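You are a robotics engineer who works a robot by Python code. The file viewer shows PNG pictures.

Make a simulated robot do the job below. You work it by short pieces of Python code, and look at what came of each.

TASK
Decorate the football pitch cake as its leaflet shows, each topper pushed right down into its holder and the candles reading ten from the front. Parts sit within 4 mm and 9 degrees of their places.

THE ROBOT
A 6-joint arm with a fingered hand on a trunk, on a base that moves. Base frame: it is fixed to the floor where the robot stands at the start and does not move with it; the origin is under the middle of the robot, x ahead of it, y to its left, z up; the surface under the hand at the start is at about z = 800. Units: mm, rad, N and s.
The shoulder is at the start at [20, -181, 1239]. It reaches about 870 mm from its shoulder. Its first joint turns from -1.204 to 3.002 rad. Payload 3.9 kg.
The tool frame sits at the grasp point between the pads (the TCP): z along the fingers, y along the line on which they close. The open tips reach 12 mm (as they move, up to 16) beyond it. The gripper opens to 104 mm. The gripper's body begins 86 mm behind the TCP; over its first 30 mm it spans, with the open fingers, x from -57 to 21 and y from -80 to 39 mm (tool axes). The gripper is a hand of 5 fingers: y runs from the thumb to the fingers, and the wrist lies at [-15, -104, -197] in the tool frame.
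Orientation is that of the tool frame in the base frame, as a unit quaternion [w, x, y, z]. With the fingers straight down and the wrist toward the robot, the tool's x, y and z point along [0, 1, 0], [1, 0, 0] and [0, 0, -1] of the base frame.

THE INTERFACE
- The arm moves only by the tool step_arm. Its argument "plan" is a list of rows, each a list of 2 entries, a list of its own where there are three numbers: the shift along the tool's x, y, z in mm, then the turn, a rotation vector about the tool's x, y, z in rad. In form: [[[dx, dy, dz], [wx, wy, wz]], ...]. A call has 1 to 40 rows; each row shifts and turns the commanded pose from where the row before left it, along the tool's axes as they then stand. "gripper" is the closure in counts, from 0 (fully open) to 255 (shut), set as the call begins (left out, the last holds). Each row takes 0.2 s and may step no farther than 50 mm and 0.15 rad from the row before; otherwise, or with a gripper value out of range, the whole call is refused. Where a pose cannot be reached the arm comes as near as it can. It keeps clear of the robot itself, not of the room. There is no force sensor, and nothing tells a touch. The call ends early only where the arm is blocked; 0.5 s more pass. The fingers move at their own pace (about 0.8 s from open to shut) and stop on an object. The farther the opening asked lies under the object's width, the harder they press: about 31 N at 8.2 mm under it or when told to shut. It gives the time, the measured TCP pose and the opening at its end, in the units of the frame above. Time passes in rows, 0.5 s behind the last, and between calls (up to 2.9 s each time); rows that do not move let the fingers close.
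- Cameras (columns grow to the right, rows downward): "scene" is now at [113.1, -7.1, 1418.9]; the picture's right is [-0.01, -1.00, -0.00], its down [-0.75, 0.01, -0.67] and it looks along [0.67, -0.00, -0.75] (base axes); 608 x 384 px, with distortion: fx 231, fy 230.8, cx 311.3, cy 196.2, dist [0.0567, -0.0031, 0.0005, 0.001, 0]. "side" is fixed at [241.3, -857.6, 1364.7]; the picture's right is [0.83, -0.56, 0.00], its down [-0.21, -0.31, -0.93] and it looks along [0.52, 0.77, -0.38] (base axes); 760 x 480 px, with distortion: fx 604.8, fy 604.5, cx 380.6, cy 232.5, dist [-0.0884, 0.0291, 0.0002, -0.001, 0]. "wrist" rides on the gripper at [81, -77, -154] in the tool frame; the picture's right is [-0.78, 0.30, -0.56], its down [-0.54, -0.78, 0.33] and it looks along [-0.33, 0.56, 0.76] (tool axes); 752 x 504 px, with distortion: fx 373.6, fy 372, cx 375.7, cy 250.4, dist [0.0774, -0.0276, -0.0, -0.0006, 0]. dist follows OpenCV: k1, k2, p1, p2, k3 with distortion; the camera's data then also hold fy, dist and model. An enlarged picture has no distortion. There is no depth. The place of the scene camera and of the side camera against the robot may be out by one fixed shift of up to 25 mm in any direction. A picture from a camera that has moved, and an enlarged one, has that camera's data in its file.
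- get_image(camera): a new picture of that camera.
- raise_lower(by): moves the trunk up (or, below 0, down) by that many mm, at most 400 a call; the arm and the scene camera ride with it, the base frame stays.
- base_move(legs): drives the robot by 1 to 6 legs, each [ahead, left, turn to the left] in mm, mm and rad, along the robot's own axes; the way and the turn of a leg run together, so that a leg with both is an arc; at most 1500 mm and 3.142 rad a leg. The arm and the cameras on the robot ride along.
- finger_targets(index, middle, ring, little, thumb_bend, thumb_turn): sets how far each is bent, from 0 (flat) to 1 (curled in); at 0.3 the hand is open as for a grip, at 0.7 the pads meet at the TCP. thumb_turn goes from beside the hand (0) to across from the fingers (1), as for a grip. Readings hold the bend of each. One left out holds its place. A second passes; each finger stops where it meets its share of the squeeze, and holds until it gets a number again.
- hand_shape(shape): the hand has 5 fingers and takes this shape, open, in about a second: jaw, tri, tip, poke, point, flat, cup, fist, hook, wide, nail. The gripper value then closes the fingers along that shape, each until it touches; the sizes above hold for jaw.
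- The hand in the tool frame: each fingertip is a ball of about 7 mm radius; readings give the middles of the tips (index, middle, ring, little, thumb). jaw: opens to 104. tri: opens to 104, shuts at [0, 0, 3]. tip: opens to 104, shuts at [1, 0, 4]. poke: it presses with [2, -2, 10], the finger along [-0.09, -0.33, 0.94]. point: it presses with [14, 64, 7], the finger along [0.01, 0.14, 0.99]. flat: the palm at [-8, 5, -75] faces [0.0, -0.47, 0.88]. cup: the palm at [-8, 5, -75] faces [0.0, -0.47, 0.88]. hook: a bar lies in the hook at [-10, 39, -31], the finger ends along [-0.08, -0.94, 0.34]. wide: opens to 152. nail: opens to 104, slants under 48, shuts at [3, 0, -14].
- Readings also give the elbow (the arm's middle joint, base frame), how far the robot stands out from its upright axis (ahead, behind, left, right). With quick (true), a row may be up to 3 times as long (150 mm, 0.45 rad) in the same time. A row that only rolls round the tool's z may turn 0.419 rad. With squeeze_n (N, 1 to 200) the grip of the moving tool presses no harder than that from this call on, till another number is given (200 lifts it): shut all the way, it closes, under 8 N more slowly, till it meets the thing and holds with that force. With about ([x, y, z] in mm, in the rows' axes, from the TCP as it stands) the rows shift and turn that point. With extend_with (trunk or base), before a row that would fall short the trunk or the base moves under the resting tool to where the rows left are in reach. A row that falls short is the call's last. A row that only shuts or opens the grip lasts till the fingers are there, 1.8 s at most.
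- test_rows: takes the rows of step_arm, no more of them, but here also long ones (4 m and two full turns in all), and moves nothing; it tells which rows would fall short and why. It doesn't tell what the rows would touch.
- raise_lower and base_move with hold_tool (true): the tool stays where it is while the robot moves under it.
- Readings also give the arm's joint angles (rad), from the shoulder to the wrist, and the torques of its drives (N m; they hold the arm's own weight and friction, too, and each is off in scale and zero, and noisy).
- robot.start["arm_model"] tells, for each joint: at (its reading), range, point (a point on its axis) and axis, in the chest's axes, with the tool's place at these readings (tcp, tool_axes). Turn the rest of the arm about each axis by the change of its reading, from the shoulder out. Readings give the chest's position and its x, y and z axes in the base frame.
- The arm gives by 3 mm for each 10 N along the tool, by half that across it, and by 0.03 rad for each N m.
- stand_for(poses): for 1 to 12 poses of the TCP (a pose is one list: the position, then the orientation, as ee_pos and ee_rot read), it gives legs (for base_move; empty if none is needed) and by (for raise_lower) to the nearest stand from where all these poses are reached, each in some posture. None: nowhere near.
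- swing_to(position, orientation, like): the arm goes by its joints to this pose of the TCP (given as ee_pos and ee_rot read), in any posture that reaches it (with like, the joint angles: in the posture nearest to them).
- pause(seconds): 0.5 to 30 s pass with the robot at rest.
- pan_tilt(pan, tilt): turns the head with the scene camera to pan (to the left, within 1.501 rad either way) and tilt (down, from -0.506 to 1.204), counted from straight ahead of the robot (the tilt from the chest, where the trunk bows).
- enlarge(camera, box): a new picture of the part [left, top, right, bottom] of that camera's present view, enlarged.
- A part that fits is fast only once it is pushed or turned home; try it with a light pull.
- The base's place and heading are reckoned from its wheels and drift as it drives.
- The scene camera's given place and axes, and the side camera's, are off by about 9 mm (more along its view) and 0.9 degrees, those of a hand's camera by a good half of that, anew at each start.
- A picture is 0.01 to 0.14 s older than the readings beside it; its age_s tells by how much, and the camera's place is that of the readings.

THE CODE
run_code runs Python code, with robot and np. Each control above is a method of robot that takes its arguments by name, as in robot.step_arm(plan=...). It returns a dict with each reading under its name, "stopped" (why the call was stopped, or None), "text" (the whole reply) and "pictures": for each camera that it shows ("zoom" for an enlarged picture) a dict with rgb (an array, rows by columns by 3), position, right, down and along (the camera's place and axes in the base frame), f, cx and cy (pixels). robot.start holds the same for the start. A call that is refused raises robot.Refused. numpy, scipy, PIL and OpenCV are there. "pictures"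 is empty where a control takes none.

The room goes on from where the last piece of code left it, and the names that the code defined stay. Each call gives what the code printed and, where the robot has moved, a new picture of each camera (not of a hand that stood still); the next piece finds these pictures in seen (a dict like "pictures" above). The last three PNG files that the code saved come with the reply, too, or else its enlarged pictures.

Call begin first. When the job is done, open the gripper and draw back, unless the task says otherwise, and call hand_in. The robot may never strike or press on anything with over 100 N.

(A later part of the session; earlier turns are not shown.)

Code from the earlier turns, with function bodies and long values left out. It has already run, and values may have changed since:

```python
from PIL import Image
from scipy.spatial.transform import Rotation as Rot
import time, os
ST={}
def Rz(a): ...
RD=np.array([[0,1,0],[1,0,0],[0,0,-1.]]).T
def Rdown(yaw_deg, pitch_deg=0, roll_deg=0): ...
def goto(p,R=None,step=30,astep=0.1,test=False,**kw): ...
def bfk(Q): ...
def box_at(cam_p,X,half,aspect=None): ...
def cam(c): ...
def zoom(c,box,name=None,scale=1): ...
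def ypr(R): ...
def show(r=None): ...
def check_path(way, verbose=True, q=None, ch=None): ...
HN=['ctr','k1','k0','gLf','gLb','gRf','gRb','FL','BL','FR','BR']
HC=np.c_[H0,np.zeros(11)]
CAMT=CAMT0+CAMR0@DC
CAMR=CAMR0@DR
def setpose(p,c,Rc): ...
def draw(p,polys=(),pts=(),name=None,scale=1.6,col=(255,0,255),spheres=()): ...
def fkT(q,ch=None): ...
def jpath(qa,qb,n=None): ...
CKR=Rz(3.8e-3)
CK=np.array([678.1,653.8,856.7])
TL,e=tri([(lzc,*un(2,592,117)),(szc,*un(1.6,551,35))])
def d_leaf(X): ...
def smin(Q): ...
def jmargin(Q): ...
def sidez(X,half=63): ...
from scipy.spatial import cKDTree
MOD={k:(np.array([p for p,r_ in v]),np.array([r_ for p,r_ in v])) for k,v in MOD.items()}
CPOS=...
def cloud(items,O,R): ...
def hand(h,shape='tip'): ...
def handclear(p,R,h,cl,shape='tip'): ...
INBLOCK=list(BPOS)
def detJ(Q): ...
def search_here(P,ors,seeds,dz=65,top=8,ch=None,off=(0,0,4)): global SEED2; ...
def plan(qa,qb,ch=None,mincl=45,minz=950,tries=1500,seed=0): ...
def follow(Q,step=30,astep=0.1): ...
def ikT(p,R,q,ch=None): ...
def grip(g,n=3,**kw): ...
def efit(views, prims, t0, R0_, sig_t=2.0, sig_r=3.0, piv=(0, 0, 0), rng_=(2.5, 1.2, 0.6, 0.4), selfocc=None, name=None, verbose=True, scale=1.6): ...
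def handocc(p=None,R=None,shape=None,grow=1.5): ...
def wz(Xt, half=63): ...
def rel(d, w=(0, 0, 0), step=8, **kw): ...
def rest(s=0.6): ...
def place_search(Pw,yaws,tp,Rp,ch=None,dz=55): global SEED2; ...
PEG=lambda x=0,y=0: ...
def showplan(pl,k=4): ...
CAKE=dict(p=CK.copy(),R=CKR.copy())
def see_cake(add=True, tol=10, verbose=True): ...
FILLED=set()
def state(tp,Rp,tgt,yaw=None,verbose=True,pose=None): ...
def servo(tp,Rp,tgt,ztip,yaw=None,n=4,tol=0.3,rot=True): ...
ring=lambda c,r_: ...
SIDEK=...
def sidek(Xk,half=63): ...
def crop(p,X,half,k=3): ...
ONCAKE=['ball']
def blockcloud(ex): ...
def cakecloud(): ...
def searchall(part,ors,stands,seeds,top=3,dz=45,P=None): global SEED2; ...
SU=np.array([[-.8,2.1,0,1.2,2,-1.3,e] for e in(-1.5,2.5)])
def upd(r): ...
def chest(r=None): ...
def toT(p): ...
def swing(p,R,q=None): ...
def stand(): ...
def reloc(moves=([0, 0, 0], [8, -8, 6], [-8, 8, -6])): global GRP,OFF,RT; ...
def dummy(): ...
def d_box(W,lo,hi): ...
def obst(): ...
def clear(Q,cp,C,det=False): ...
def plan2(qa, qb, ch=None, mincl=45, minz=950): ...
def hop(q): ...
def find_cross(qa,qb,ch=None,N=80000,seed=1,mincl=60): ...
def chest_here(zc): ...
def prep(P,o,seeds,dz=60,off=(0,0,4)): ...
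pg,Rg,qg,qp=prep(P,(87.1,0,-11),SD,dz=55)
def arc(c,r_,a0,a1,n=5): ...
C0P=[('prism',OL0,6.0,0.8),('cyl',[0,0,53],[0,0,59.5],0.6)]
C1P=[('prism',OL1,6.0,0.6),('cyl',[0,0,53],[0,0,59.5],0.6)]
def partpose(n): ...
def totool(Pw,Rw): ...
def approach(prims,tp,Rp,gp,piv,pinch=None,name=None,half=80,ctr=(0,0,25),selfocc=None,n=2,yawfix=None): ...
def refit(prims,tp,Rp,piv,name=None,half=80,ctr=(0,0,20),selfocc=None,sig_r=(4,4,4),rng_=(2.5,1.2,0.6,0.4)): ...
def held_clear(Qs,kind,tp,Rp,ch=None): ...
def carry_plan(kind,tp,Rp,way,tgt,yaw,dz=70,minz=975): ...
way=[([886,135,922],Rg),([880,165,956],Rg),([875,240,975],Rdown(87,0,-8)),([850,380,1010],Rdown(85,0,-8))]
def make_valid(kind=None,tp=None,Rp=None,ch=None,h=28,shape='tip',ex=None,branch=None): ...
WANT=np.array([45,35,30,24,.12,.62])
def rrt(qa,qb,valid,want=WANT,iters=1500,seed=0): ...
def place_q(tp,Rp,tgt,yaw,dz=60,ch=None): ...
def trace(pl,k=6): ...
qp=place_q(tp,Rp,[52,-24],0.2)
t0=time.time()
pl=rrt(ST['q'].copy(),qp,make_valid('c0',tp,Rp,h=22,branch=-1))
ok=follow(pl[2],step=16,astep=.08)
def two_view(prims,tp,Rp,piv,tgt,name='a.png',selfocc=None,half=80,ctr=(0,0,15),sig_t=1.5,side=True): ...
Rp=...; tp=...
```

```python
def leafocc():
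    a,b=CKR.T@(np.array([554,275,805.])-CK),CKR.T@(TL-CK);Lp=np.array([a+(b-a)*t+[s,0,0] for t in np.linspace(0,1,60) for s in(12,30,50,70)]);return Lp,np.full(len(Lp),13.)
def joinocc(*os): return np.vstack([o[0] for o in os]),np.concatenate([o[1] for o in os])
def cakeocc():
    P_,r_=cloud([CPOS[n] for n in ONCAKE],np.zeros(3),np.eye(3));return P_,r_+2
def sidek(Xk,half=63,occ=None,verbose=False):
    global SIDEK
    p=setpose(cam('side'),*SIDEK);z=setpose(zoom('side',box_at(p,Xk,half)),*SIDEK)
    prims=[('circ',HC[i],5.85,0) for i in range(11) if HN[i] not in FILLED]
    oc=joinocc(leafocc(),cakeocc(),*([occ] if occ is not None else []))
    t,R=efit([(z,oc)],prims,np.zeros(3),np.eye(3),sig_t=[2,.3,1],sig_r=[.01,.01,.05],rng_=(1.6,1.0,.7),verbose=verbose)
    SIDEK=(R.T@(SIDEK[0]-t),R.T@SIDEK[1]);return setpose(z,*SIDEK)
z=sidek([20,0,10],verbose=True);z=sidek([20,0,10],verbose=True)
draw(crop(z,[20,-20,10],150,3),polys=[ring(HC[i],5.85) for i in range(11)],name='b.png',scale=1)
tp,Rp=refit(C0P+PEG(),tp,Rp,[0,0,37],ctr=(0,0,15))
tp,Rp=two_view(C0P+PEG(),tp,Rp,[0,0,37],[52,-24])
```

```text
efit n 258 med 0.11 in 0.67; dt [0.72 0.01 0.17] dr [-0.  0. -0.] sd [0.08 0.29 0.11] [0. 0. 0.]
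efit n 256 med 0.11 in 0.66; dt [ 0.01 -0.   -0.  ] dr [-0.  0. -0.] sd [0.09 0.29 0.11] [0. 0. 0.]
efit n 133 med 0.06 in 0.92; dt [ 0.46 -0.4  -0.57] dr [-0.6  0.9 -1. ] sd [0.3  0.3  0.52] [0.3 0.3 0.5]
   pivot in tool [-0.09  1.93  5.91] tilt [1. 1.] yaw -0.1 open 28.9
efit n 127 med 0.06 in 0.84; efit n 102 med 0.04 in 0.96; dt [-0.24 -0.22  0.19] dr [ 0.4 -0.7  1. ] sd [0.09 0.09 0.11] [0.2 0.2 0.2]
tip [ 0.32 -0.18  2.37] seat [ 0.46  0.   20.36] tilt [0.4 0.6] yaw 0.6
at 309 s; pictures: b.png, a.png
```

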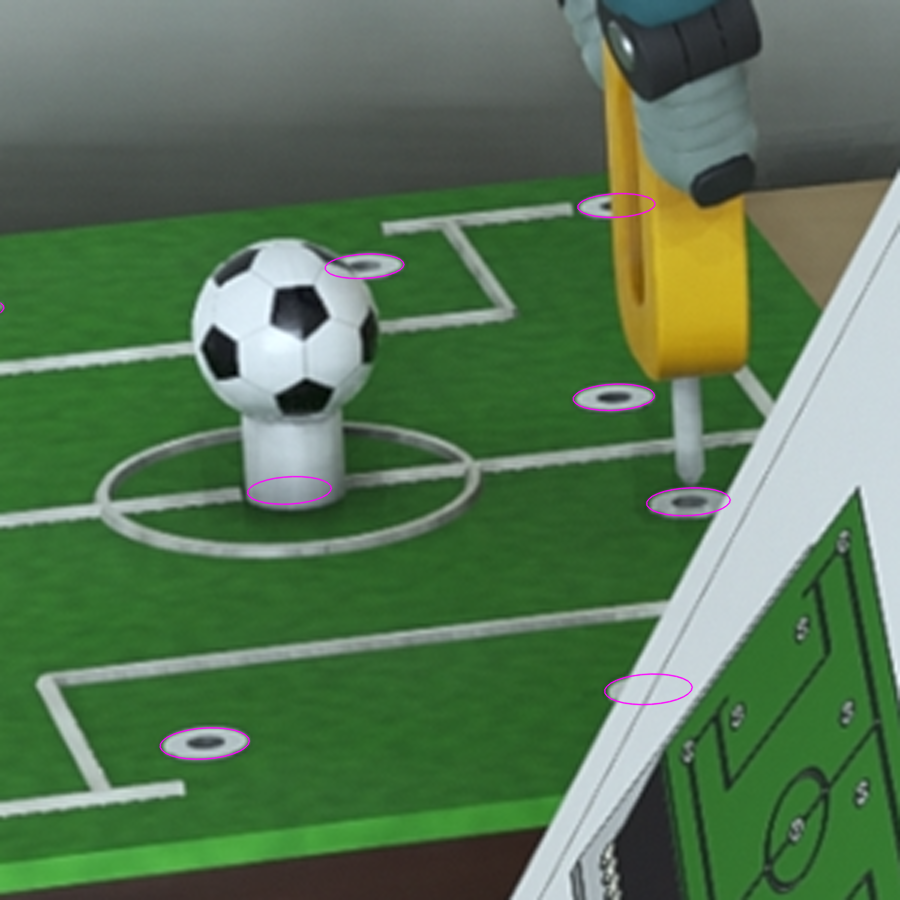

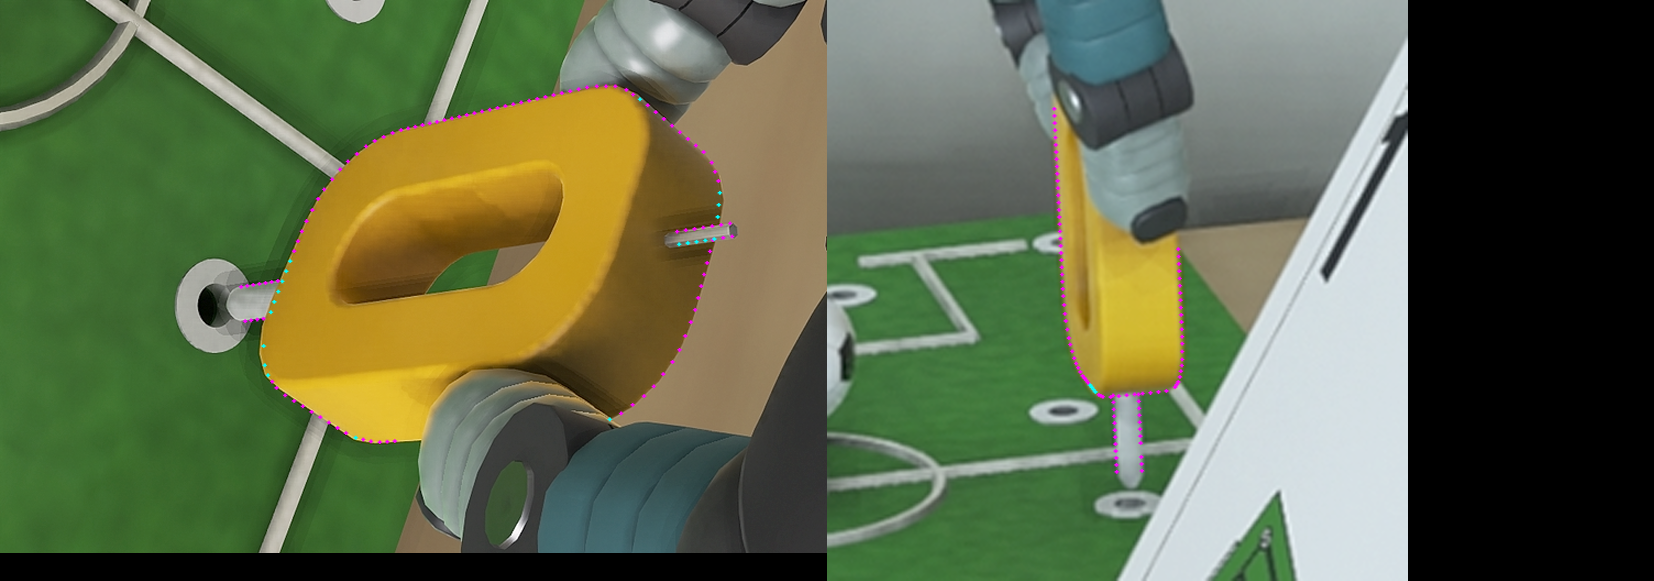

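```python
def insert(prims,tp,Rp,piv,tgt,ctr=(0,0,15),half=80,selfocc=None,press=2.5):
    def look():
        pose=see_cake(verbose=False)
        z=wz(tp+Rp@np.array(ctr,float),half)
        t2,R2=efit([(z,handocc())],prims,tp,Rp,sig_t=0.6,sig_r=[4,4,4],piv=piv,selfocc=selfocc,verbose=False)
        s=state(tp,Rp,tgt,pose=pose,verbose=False);s2=state(t2,R2,tgt,pose=pose,verbose=False)
        rot=np.degrees(np.linalg.norm(Rot.from_matrix(R2@Rp.T).as_rotvec()));sh=np.linalg.norm(t2+R2@piv-tp-Rp@piv)
        print('seat',s[2].round(1),'part',s2[2].round(1),'tilt',np.degrees(s2[4][:2,2]).round(1),'yaw %.1f'%np.degrees(np.arctan2(s2[4][1,0],s2[4][0,0])),'slip %.1f rot %.1f'%(sh,rot),'tq',ST['r']['joint torques'][0],ST['r']['joint torques'][3]);return s,sh,rot
    s,sh,rot=look()
    for zt in(14.,9.,3.,0.):
        z0=s[2][2];dz=zt-z0;m=s[3] if z0>15 else (s[2]+s[3])/2
        rel(CAKE['R']@np.array([-m[0]*.7,-m[1]*.7,dz]),step=1.5);rest();s,sh,rot=look()
        if sh>2.2 or rot>4 or (zt>1 and s[2][2]-zt>2.2): print('not going in freely');return False
    for k in range(3):
        z0=s[2][2];rel([0,0,-1.5],step=1.);rest();s,sh,rot=look()
        if z0-s[2][2]<0.5: break
    return True
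def release(g,up=60):
    grip(g,5);show();rel([0,0,16],step=3);rel([0,0,up-16],step=12);rest()
def verify(prims,n,piv,name='a.png',selfocc=None,half=80,side=True,ctr=(0,0,25)):
    k,x,y,a=CPOS[n];pt,Rt=see_cake();O=np.array([x,y,0.]);Rw=Rz(np.radians(a))
    tp,Rp=two_view(prims,Rt.T@(O-pt),Rt.T@Rw,piv,[x,y],name,selfocc,half,ctr,side=side)
def two_view(prims,tp,Rp,piv,tgt,name='a.png',selfocc=None,half=80,ctr=(0,0,15),sig_t=1.5,side=True):
    pt,Rt=see_cake(verbose=False);z=wz(tp+Rp@np.array(ctr,float),half);zc=setpose(z,pt+Rt@CAMT,Rt@CAMR);views=[(zc,handocc(pt,Rt))]
    X=pt+Rt@(tp+Rp@np.array(ctr,float))
    if side:
        ho=handocc(pt,Rt);own=(X[None]+np.array([[0,0,s] for s in(-25,-12,0,12,25)]),np.full(5,12.))
        views.append((crop(sidek(X*[.6,.6,.6],occ=joinocc(ho,own)),X,110,2.4),joinocc(ho,leafocc())))
    tk,Rk=efit(views,prims,pt+Rt@tp,Rt@Rp,sig_t=sig_t,sig_r=[3,3,3],piv=piv,selfocc=selfocc,name=name,scale=1.0)
    tp,Rp=Rt.T@(tk-pt),Rt.T@Rk;state(tp,Rp,tgt,pose=(pt,Rt));return tp,Rp
ok=insert(C0P,tp,Rp,np.array([0,0,37.]),[52,-24])
Image.fromarray(crop(sidek([40,0,15]),[52,-24,20],90,3.5)['rgb']).save('b.png')
```

```text
seat [ 0.4  0.  20.5] part [-0.  -0.1 20.7] tilt [0.9 0.8] yaw -0.7 slip 0.2 rot 1.4 tq 16.92 7.77
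seat [ 0.6 -0.6 13.6] part [ 0.4 -0.9 13.9] tilt [1.  0.8] yaw 0.6 slip 0.4 rot 0.6 tq 16.44 7.8
seat [ 0.6  0.  10.1] part [ 0.4 -0.3 10.4] tilt [1.  0.8] yaw 0.7 slip 0.4 rot 0.6 tq 17.01 7.67
seat [-0.6 -0.6  2. ] part [-0.9 -0.6  2.2] tilt [0.8 0.6] yaw -0.3 slip 0.2 rot 1.0 tq 16.98 7.98
seat [ 0.2 -0.  -0.2] part [-0.  -0.1  0. ] tilt [0.8 0.5] yaw -0.3 slip 0.2 rot 1.0 tq 16.28 7.66
seat [ 0.3  0.6 -0.7] part [ 0.   0.5 -0.4] tilt [0.9 0.7] yaw -0.2 slip 0.3 rot 1.0 tq 15.85 7.55
seat [ 0.1  0.7 -1. ] part [-0.2  0.5 -0.5] tilt [1.  0.8] yaw -0.1 slip 0.5 rot 1.0 tq 15.01 6.66
at 319 s; pictures: scene, wrist, side, b.png
```

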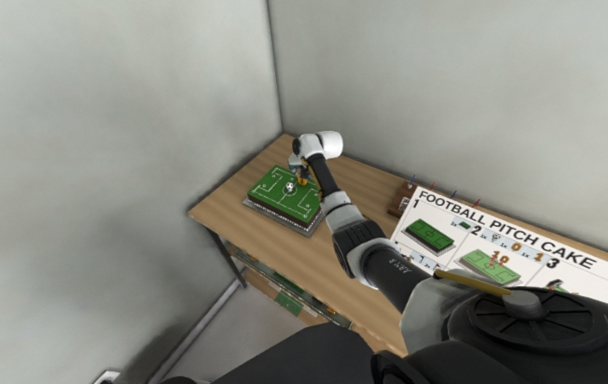

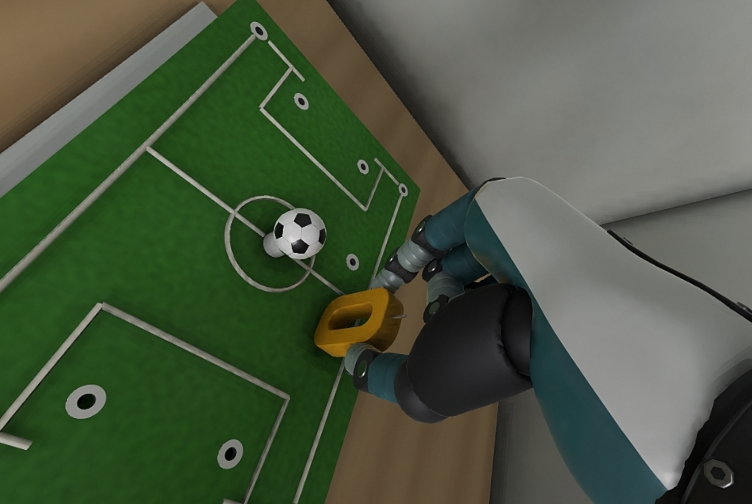

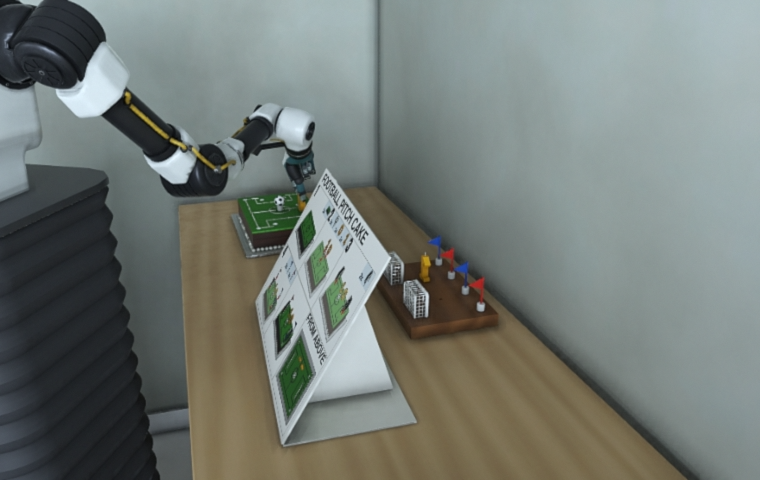

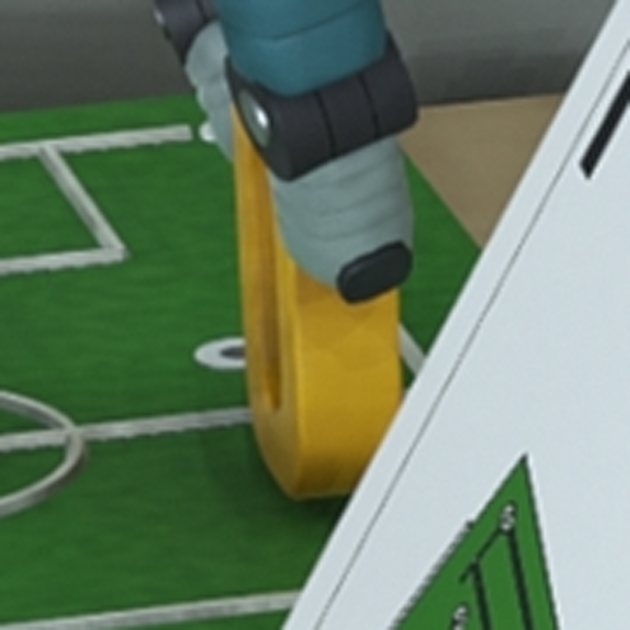

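```python
rel([0,0,1.5],step=1);release(146,60);FILLED.add('k0');ONCAKE.append('c0');OB=obst()
verify(C0P,'c0',[0,0,26]);show()
```

```text
t 321.1 p [728.  628.2 897.5] ypr [ 89.9   0.7 -11.5] open 45.1 q [ 0.65  0.18  0.    1.15  0.41 -1.17 -0.74] cz 1311.3
holders ['k1', 'gLf', 'gLb', 'gRf', 'gRb', 'FL', 'BL'] rms 0.03 cake at [678.4 653.2 855.9] drot [ 0.03 -0.05  0.04]
efit n 144 med 0.06 in 0.94; efit n 123 med 0.09 in 0.83; dt [ 0.02  0.26 -0.19] dr [-0.5  0.7  1.3] sd [0.05 0.06 0.1 ] [0.2 0.1 0.2]
tip [ -0.53  -0.1  -18.19] seat [-0.3   0.05 -0.19] tilt [0.7 0.5] yaw 1.3
t 324.9 p [729.4 628.3 957.3] ypr [ 89.9   0.7 -11.5] open 45.1 q [ 0.69  0.2   0.    1.29  0.4  -1.33 -0.68] cz 1310.6
at 325 s; pictures: scene, wrist, side, a.png
```

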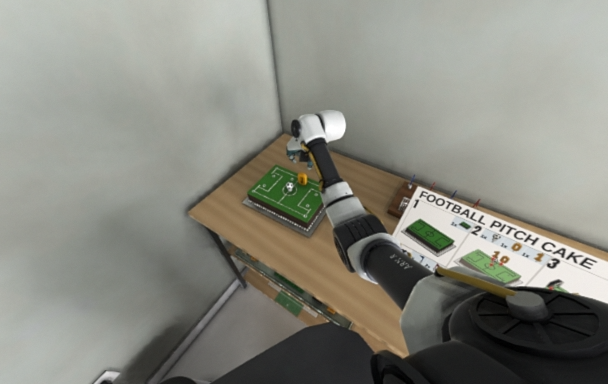

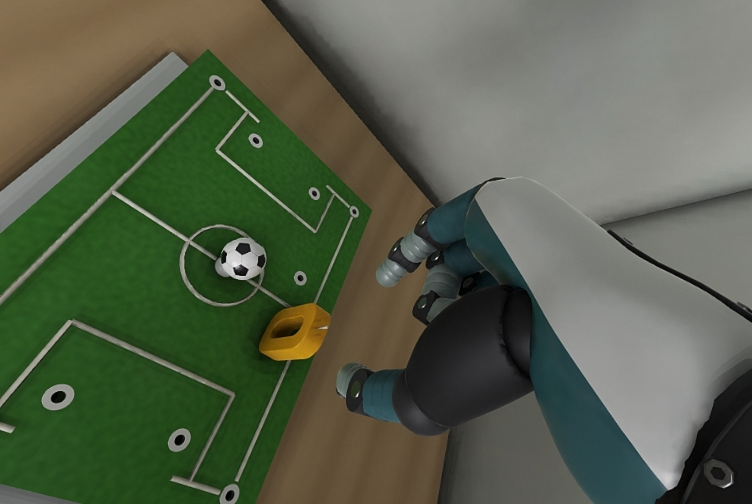

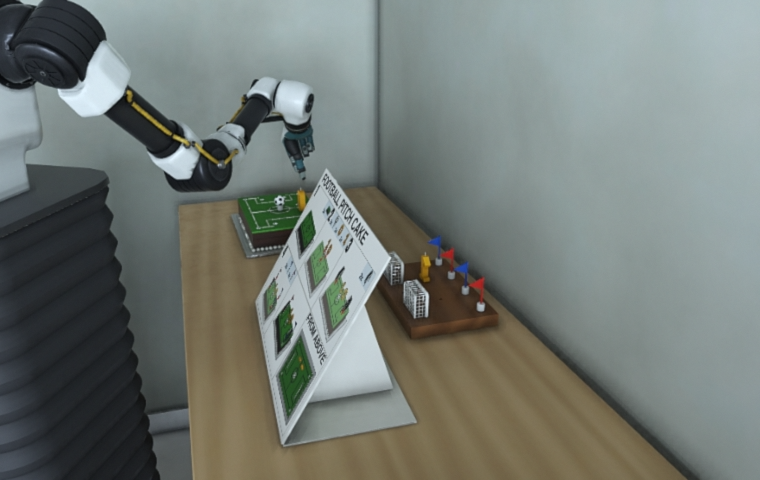

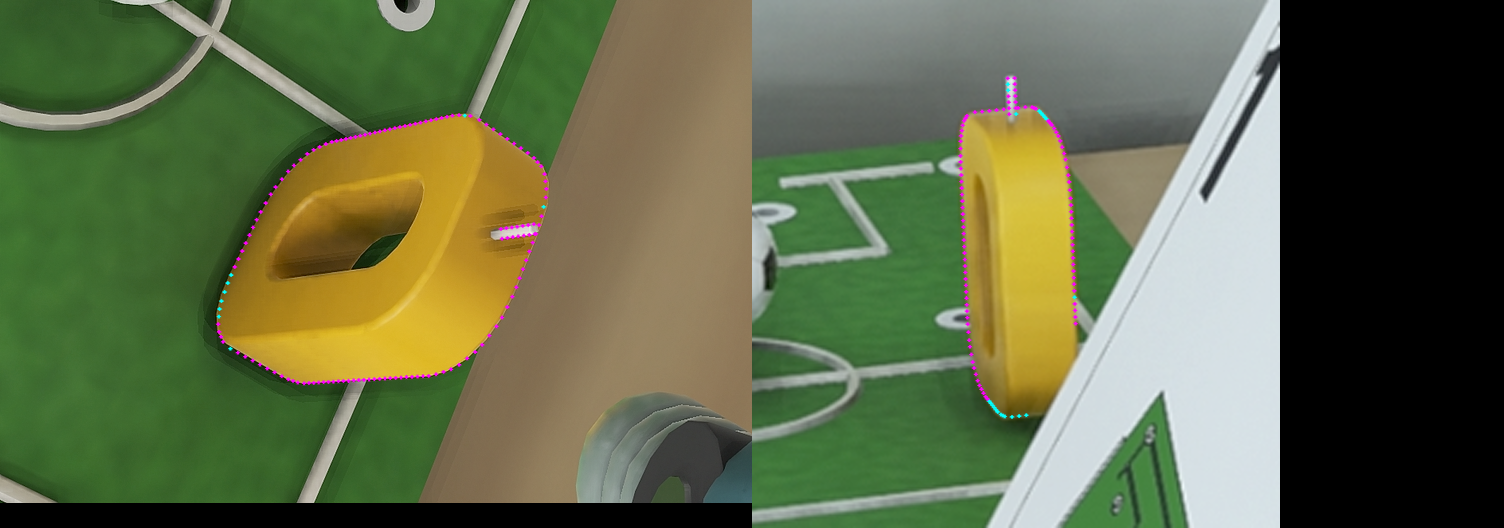

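```python
Pw,Rw=partpose('c1');GP1=np.array([0,5.8,39.5]);P=Pw+Rw@GP1;cl=blockcloud('c1');print(P,stand())
for zc in(1150,1170,1190):
    print(zc);best=search_here(P,[(-92.9,0,r_) for r_ in range(0,15,2)],SU,dz=60,top=2,ch=chest_here(zc))
def find_cross(qa,qb,ch=None,N=80000,seed=1,mincl=65):
    ch=ch or chest();cp,C=ch;rg=np.random.default_rng(seed)
    Qm=(qa+qb)/2+rg.normal(size=(N,7))*[.45,0,0,.35,.5,.35,.6];Qm[:,1]=1.57+rg.normal(size=N)*.15
    dq=np.array([-.25,.27,0,0,.2,.15,.12]);A=Qm-dq;B_=Qm+dq
    k=(jmargin(A)>.15)&(jmargin(B_)>.15);A,B_,Qm=A[k],B_[k],Qm[k];n1=len(A)
    k=(detJ(A)<0)&(detJ(B_)>0)&(smin(A)>18)&(smin(B_)>18);A,B_,Qm=A[k],B_[k],Qm[k];n2=len(A)
    ok=np.ones(len(A),bool)
    for Q_ in(A,(A+Qm)/2,Qm,B_):
        x,R,_,_=bfk(Q_);ok&=(clear(Q_,cp,C)>mincl)&((x@C.T+cp)[:,2]>1010)&((C@R)[:,2,2]<-.72)
    A,B_=A[ok],B_[ok];print(n1,n2,len(A));o=np.argsort(np.linalg.norm(A-qa,axis=1)**2+np.linalg.norm(B_-qb,axis=1)**2);return A[o],B_[o]
A,B_=find_cross(ST['q'],best[0][1],ch=chest_here(1340))
for a,b in list(zip(A,B_))[:5]: print(a.round(2),fkT(a,chest_here(1340))[0].round(),ypr(fkT(a)[1]).round(),fkT(b,chest_here(1340))[0].round(),ypr(fkT(b)[1]).round())
```

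```text
[892.482 216.7   862.2  ] (137, 254, np.float64(56.9), 1311)
1150
(-92.9, 0, 4) score 45 leaf 45 wall 23 smin 46 jm 0.25 [-0.9   2.28  0.    1.28  1.99 -1.26  2.62]
(-92.9, 0, 2) score 42 leaf 49 wall 17 smin 44 jm 0.22 [-0.93  2.29  0.    1.22  2.05 -1.27  2.55]
1170
(-92.9, 0, 4) score 48 leaf 49 wall 23 smin 44 jm 0.14 [-1.01  2.31  0.    1.22  2.06 -1.21  2.6 ]
(-92.9, 0, 6) score 43 leaf 43 wall 29 smin 45 jm 0.17 [-0.98  2.3   0.    1.28  1.99 -1.19  2.67]
1190
(-92.9, 0, 8) score 42 leaf 42 wall 36 smin 44 jm 0.09 [-1.06  2.32  0.    1.27  1.99 -1.13  2.72]
(-92.9, 0, 10) score 37 leaf 37 wall 42 smin 46 jm 0.11 [-1.04  2.3   0.    1.32  1.93 -1.12  2.79]
65068 14861 1728
[ 0.16  1.2   0.    1.43  1.11 -1.43  0.98] [ 858.  262. 1040.] [ -1. -25.  10.] [ 886.  204. 1095.] [-15. -21.   1.]
[ 0.1   1.25  0.    1.54  1.   -1.38  0.93] [ 866.  259. 1059.] [  5. -16.   4.] [ 877.  222. 1091.] [ -4. -16.  -6.]
[ 0.14  1.19  0.    1.49  1.11 -1.39  1.11] [ 850.  284. 1037.] [ -4. -25.  14.] [ 874.  222. 1078.] [-18. -22.   3.]
[ 0.03  1.25  0.    1.42  1.11 -1.39  1.1 ] [ 858.  223. 1014.] [-11. -25.   5.] [ 888.  189. 1073.] [-21. -19.  -3.]
[ 0.05  1.15  0.    1.56  0.85 -1.28  0.75] [ 862.  269. 1014.] [ 16. -12.  -0.] [ 874.  211. 1042.] [  9. -15.  -8.]
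at 325 s; pictures: none, as the robot has not moved
```

```python
def trunk_to(zc,**kw):
    by=zc-ST['r']['chest position'][2];by=min(by,ST['r']['trunk travel left (down, up)'][1]-1)
    if abs(by)>3:
        r=upd(robot.raise_lower(by=float(by),**kw))
        if r['stopped']: print('STOPPED',r['stopped'])
    show()
def cross_to(qb,kind=None,tp=None,Rp=None,h=28,shape='tip',step=22,ex=None):
    qa=ST['q'].copy();up=detJ(qa)[0]<0
    A,B_=find_cross(*((qa,qb) if up else (qb,qa)))
    if not up:A,B_=B_,A
    v1=make_valid(kind,tp,Rp,h=h,shape=shape,branch=-1 if up else 1,ex=ex);v2=make_valid(kind,tp,Rp,h=h,shape=shape,branch=1 if up else -1,ex=ex)
    for a,b in list(zip(A,B_))[:6]:
        if v1(jpath(a,b))[:,2].min()<45: continue
        p1=rrt(qa,a,v1,iters=400);p2=p1 and rrt(b,qb,v2,iters=400)
        if p2: break
    else: print('no plan');return False
    if not follow(p1[2],step=step,astep=.09): return False
    if not hop(b): return False
    show();p2=rrt(ST['q'].copy(),qb,make_valid(kind,tp,Rp,h=h,shape=shape,branch=1 if up else -1,ex=ex),iters=600)
    return p2 is not None and follow(p2[2],step=step,astep=.09)
def prep_low(P,o,zlow,dz=60,off=(0,0,4)):
    ch=chest_here(zlow);b=search_here(P,[o],SU,dz=dz,top=1,off=off,ch=ch);Rg=Rdown(*o);pg=np.array(P)-Rg@np.array(off);q=b[0][1]
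    z0=ST['r']['chest position'][2];rows=[]
    for s in np.linspace(0,dz,5): q,e=ikT(pg+[0,0,s],Rg,q,ch)
    for zc in np.linspace(zlow,z0,6):
        c_=chest_here(zc);q,e=ikT(pg+[0,0,dz+zc-zlow],Rg,q,c_);rows.append([zc,e,*[float(a[0]) for a in clear(q[None],*c_,True)],smin(q[None])[0],jmargin(q[None])[0]])
    print(np.array(rows).round(1).tolist());return pg,Rg,q
trunk_to(1340)
pg,Rg,qhi=prep_low(P,(-92.9,0,6),1170);print('hand clear',handclear(pg,Rg,23,cl))
ok=cross_to(qhi);show();print(ok,pg)
```

```text
t 325.9 p [730.2 629.1 986.9] ypr [ 89.9   0.7 -11.4] open 45.1 q [ 0.69  0.2   0.    1.28  0.41 -1.33 -0.68] cz 1337.7
(-92.9, 0, 6) score 43 leaf 43 wall 30 smin 46 jm 0.19 [-0.96  2.29  0.    1.29  1.98 -1.19  2.68]
[[1170.0, 0.0, 72.3, 29.5, 116.8, 49.0, 0.3], [1203.5, 0.0, 97.4, 29.5, 150.3, 48.5, 0.3], [1237.1, 0.0, 116.6, 29.5, 183.8, 47.7, 0.3], [1270.6, 0.0, 129.3, 29.5, 217.4, 47.2, 0.2], [1304.2, 0.0, 136.5, 29.5, 250.9, 46.7, 0.2], [1337.7, 0.0, 146.1, 29.5, 284.5, 46.2, 0.2]]
hand clear 28.197292804495763
62717 13401 1591
path n 32 min leaf/wall/hand/smin/jm/down [45.02 91.48 49.77 29.97  0.49  0.87] ends [133.8 263.6  62.7  98.2   0.6   1. ] [100.8  91.5  70.   30.    0.5   0.9]
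path n 25 min leaf/wall/hand/smin/jm/down [149.1   24.25  70.    20.78   0.17   0.93] ends [172.5  66.4  70.   18.7   0.8   0.9] [149.1  25.7  70.   46.2   0.2   1. ]
t 335.5 p [ 888.7  184.4 1100.2] ypr [-14.9 -22.9  -1.3] open 45.1 q [-0.29  1.74  0.    1.4   1.54 -1.22  1.15] cz 1338.2
path n 26 min leaf/wall/hand/smin/jm/down [149.3   23.54  70.    20.4    0.17   0.92] ends [172.5  65.7  70.   18.2   0.8   0.9] [149.3  24.9  70.   46.2   0.2   1. ]
t 341.7 p [ 897.5  212.1 1091.1] ypr [-93.1   0.1   5.4] open 45.1 q [-0.99  2.34  0.    1.2   2.05 -1.31  2.58] cz 1338.6
True [892.064 216.721 866.178]
at 342 s; pictures: scene, wrist, side
```

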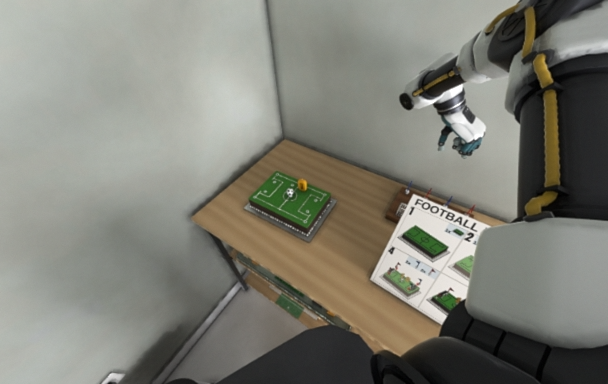

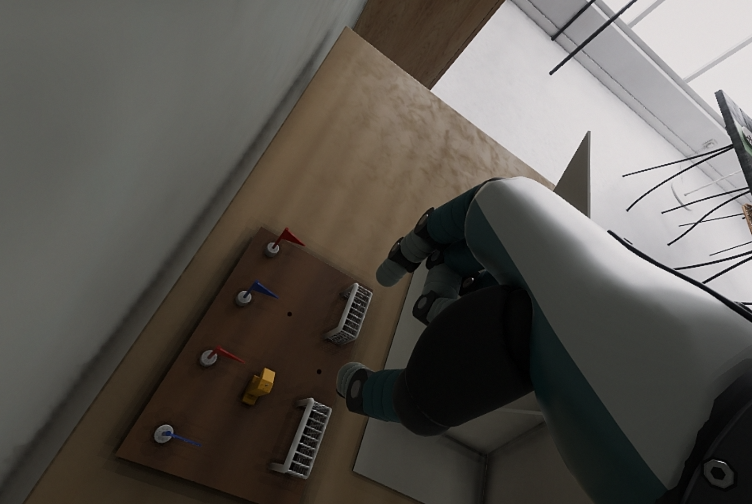

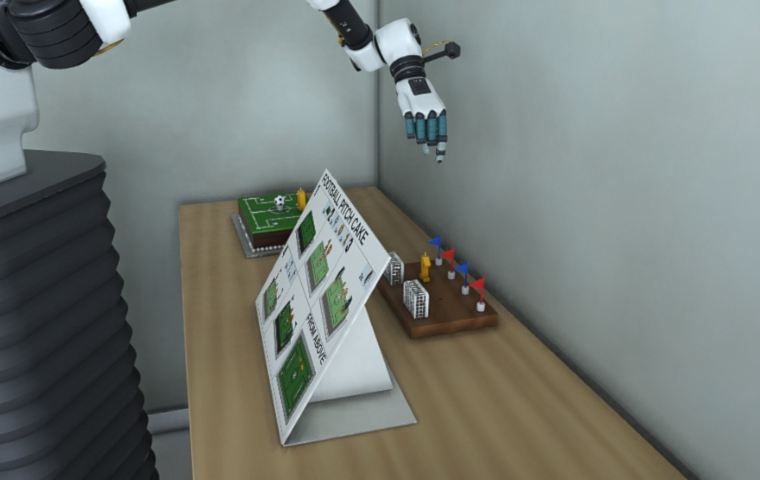

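```python
def descend_trunk(pg,Rg,zlow,dz=60):
    z0=ST['r']['chest position'][2];goto(pg+[0,0,dz+z0-zlow],Rg)
    for zc in np.linspace(z0,zlow,4)[1:]:
        trunk_to(zc)
        if np.linalg.norm((ST['p']-pg)[:2])>10 or np.linalg.norm(Rot.from_matrix(ST['R']@Rg.T).as_rotvec())>.05: print('drifted');return False
    return True
grip(170)
if descend_trunk(pg,Rg,1170):
    goto(pg+[0,0,55],Rg,step=10);goto(pg+[0,0,30],Rg,step=10);rest();show()
    tp,Rp=totool(*partpose('c1'))
    z=wz(tp+Rp@[0,0,30],80)
    tp,Rp=efit([(z,handocc())],C1P,tp,Rp,sig_t=2,sig_r=[.3,.3,2],piv=[0,0,26],rng_=(4,2.5,1.2,.6,.4),name='a.png');print('part at',ST['p']+ST['R']@tp,ypr(ST['R']@Rp@RD))
```

```text
t 345.3 p [ 890.1  217.6 1038.6] ypr [-93.1  -0.2   6.4] open 34.9 q [-0.92  2.32  0.    1.28  1.99 -1.31  2.65] cz 1283.9
t 346.6 p [890.1 216.3 982. ] ypr [-93.1  -0.1   6.3] open 34.9 q [-0.84  2.29  0.    1.33  1.94 -1.33  2.67] cz 1224.5
t 347.9 p [889.8 218.  927.8] ypr [-93.1  -0.    6.1] open 34.9 q [-0.74  2.24  0.    1.39  1.88 -1.36  2.7 ] cz 1168.8
t 350.8 p [892.7 216.  896.1] ypr [-92.5   0.1   6.2] open 34.9 q [-0.84  2.26  0.    1.36  1.91 -1.28  2.7 ] cz 1168.9
efit n 142 med 0.08 in 0.89; dt [-0.34  1.43 -2.33] dr [0.  0.3 0.1] sd [0.35 0.31 0.72] [0.2 0.2 0.5]
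part at [892.248 221.072 824.979] [177.266  -0.281   0.033]
at 351 s; pictures: scene, wrist, side, a.png
```

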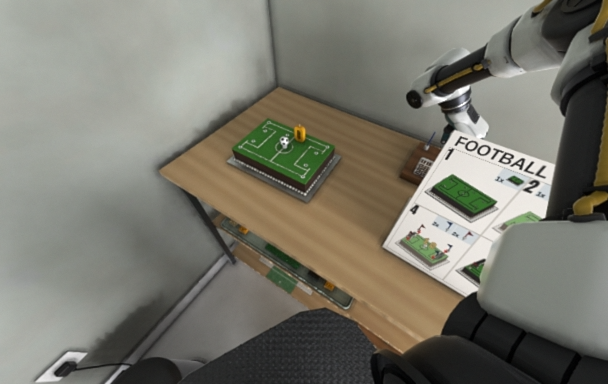

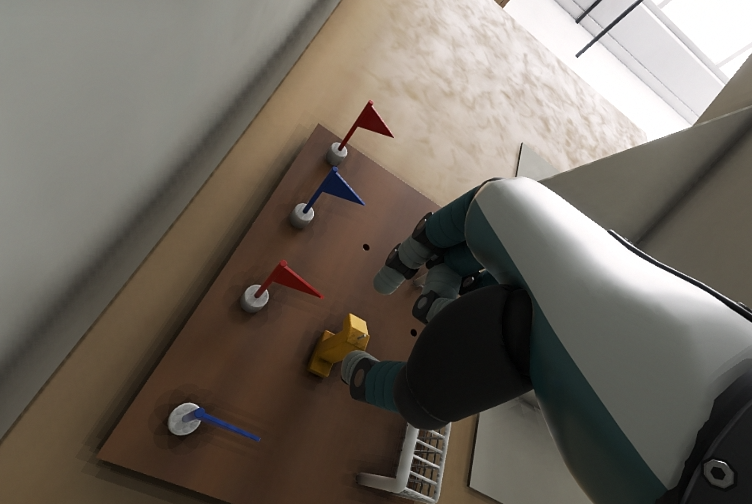

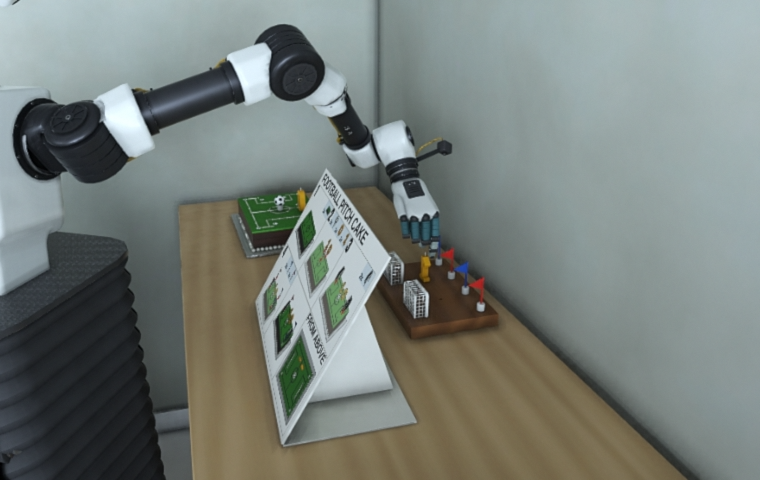

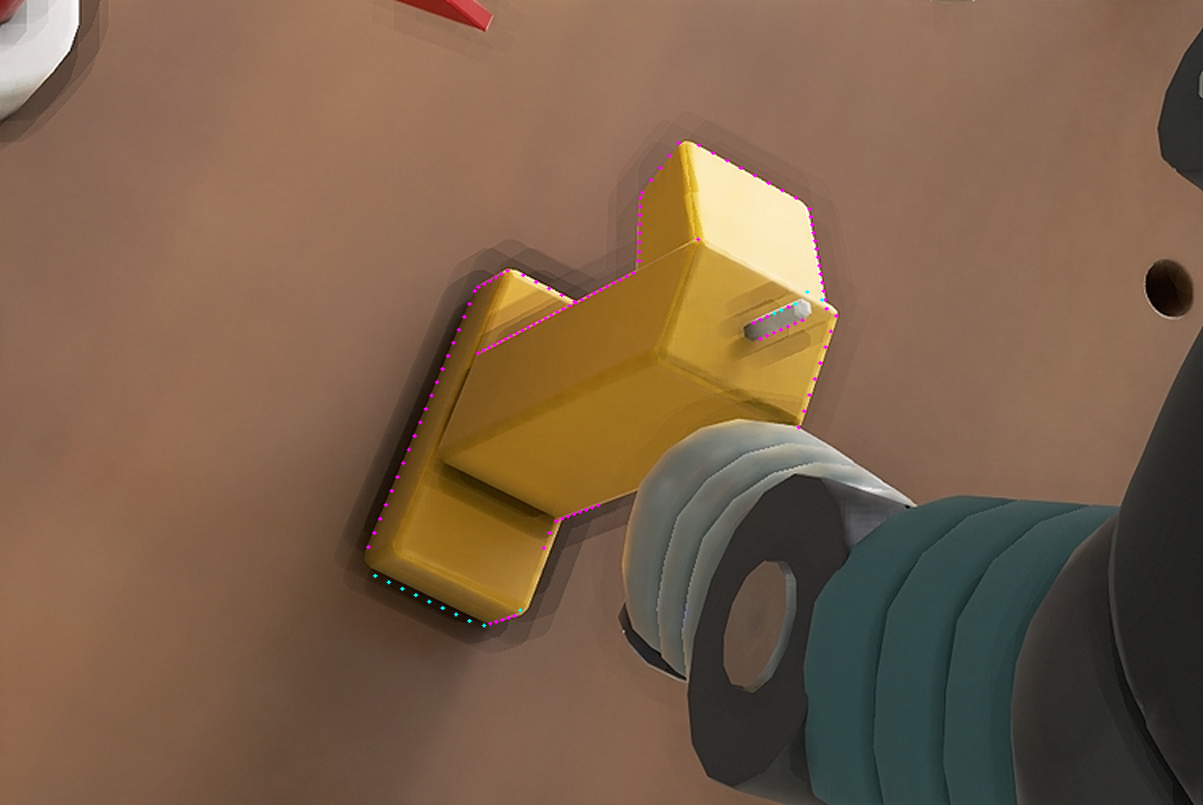

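```python
tp,Rp=approach(C1P,tp,Rp,GP1,[0,0,26],name='a.png');show()
zz=crop(sidez(P),P,110,3.2);ft=np.array(ST['r']['fingertips'])@ST['R'].T+ST['p']
O=ST['p']+ST['R']@tp;Rw=ST['R']@Rp
draw(zz,polys=[np.array([[x,16.8,39.5] for x in(-6,6)])@Rw.T+O],spheres=[(ft[0],7)],name='b.png',scale=1)
```

```text
grasp point in tool [-1.47 -0.41  4.71] part at [891.5 221.6 822.7] pinch axis in part [-0.005  1.     0.002]
grasp point in tool [ 0.17 -0.36  4.92] part at [890.8 220.7 823.1] pinch axis in part [-0.005  1.     0.003]
t 354.0 p [889.5 214.5 867.5] ypr [-92.5   0.1   6.2] open 34.9 q [-0.92  2.27  0.    1.34  1.93 -1.21  2.72] cz 1168.9
at 354 s; pictures: scene, wrist, side, a.png, b.png
```

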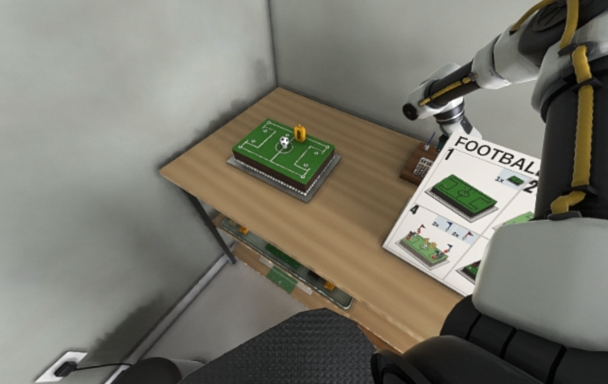

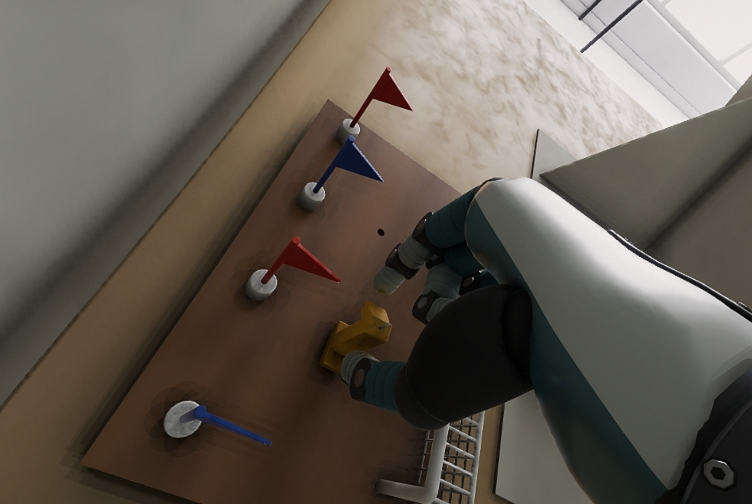

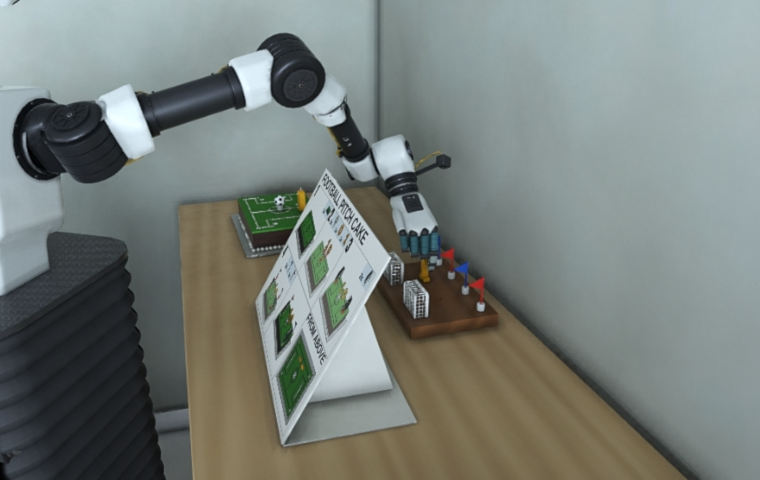

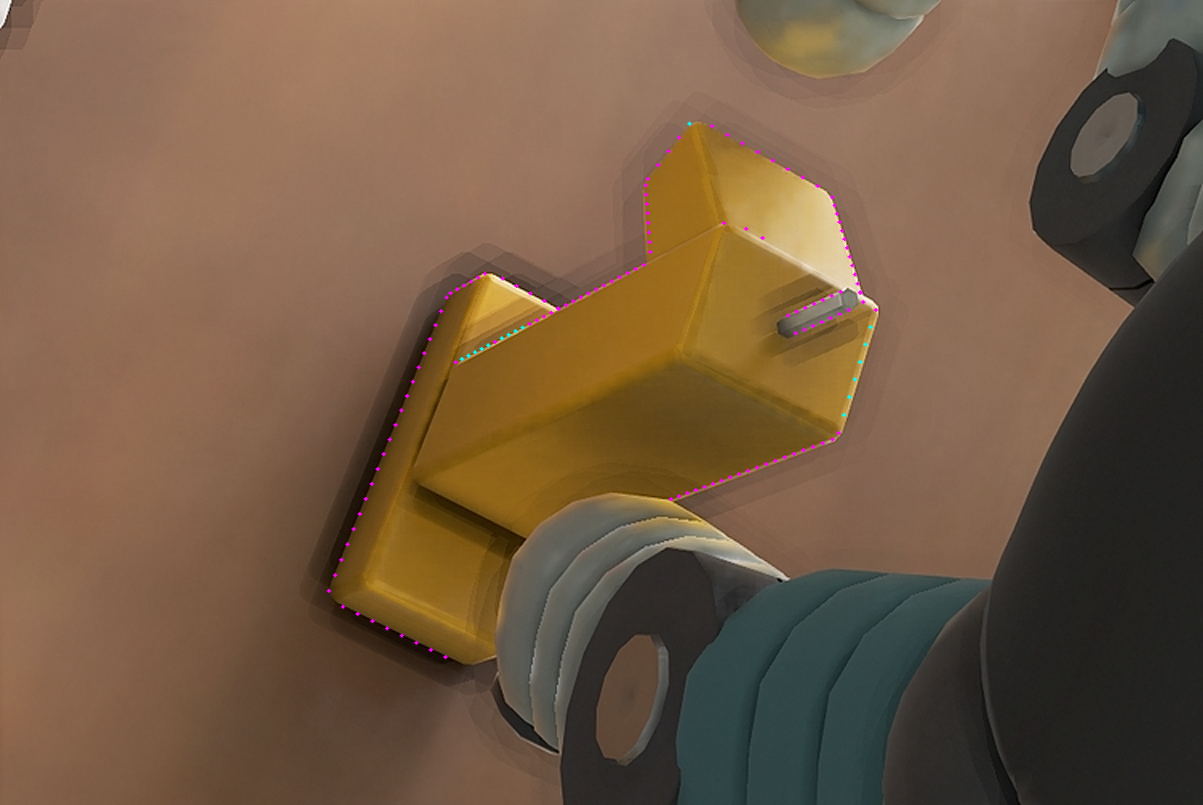

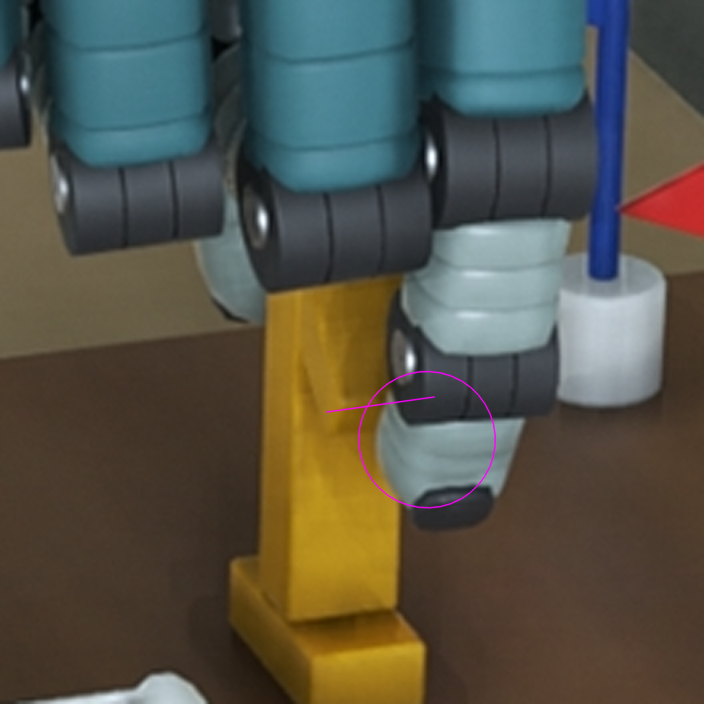

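```python
rel([0,0,-0.8]);tp=tp-ST['R'].T@[0,0,-.8]
grip(255,8,squeeze_n=7);rest();print(ST['r']['fingertips']);tp,Rp=refit(C1P,tp,Rp,GP1,'a.png')
Rw=ST['R']@Rp
if Rw[2,2]>np.cos(np.radians(3)) and 15<ST['r']['opening']<24:
    rel([0,0,8],step=2);rel([0,0,22],step=5);rest();show()
    tp,Rp=refit(C1P+PEG(),tp,Rp,GP1,'b.png',ctr=(0,0,20))
```

```text
[[-0.4, 15.9, 3.8], [-8.2, -1.8, -59.4], [-25.5, -4.8, -64.8], [-36.9, -4.8, -71.4], [-0.2, -16.8, 2.5]]
efit n 145 med 0.10 in 0.83; dt [0.5  1.23 0.07] dr [-1.3  0.1  0.1] sd [0.35 0.33 0.62] [0.2 0.2 0.5]
   pivot in tool [0.76 0.86 4.19] tilt [-0.8 -1.5] yaw 177.2 open 17.6
t 361.4 p [889.8 217.1 897.6] ypr [-92.6  -0.2   6.2] open 17.6 q [-0.82  2.25  0.    1.38  1.89 -1.29  2.72] cz 1168.9
efit n 143 med 0.08 in 0.85; dt [-0.04  0.12  0.13] dr [-0.3 -0.4  1.2] sd [0.32 0.31 0.57] [0.2 0.2 0.5]
   pivot in tool [0.71 0.98 4.32] tilt [-0.4 -1.9] yaw 178.4 open 17.6
at 361 s; pictures: scene, wrist, side, a.png, b.png
```

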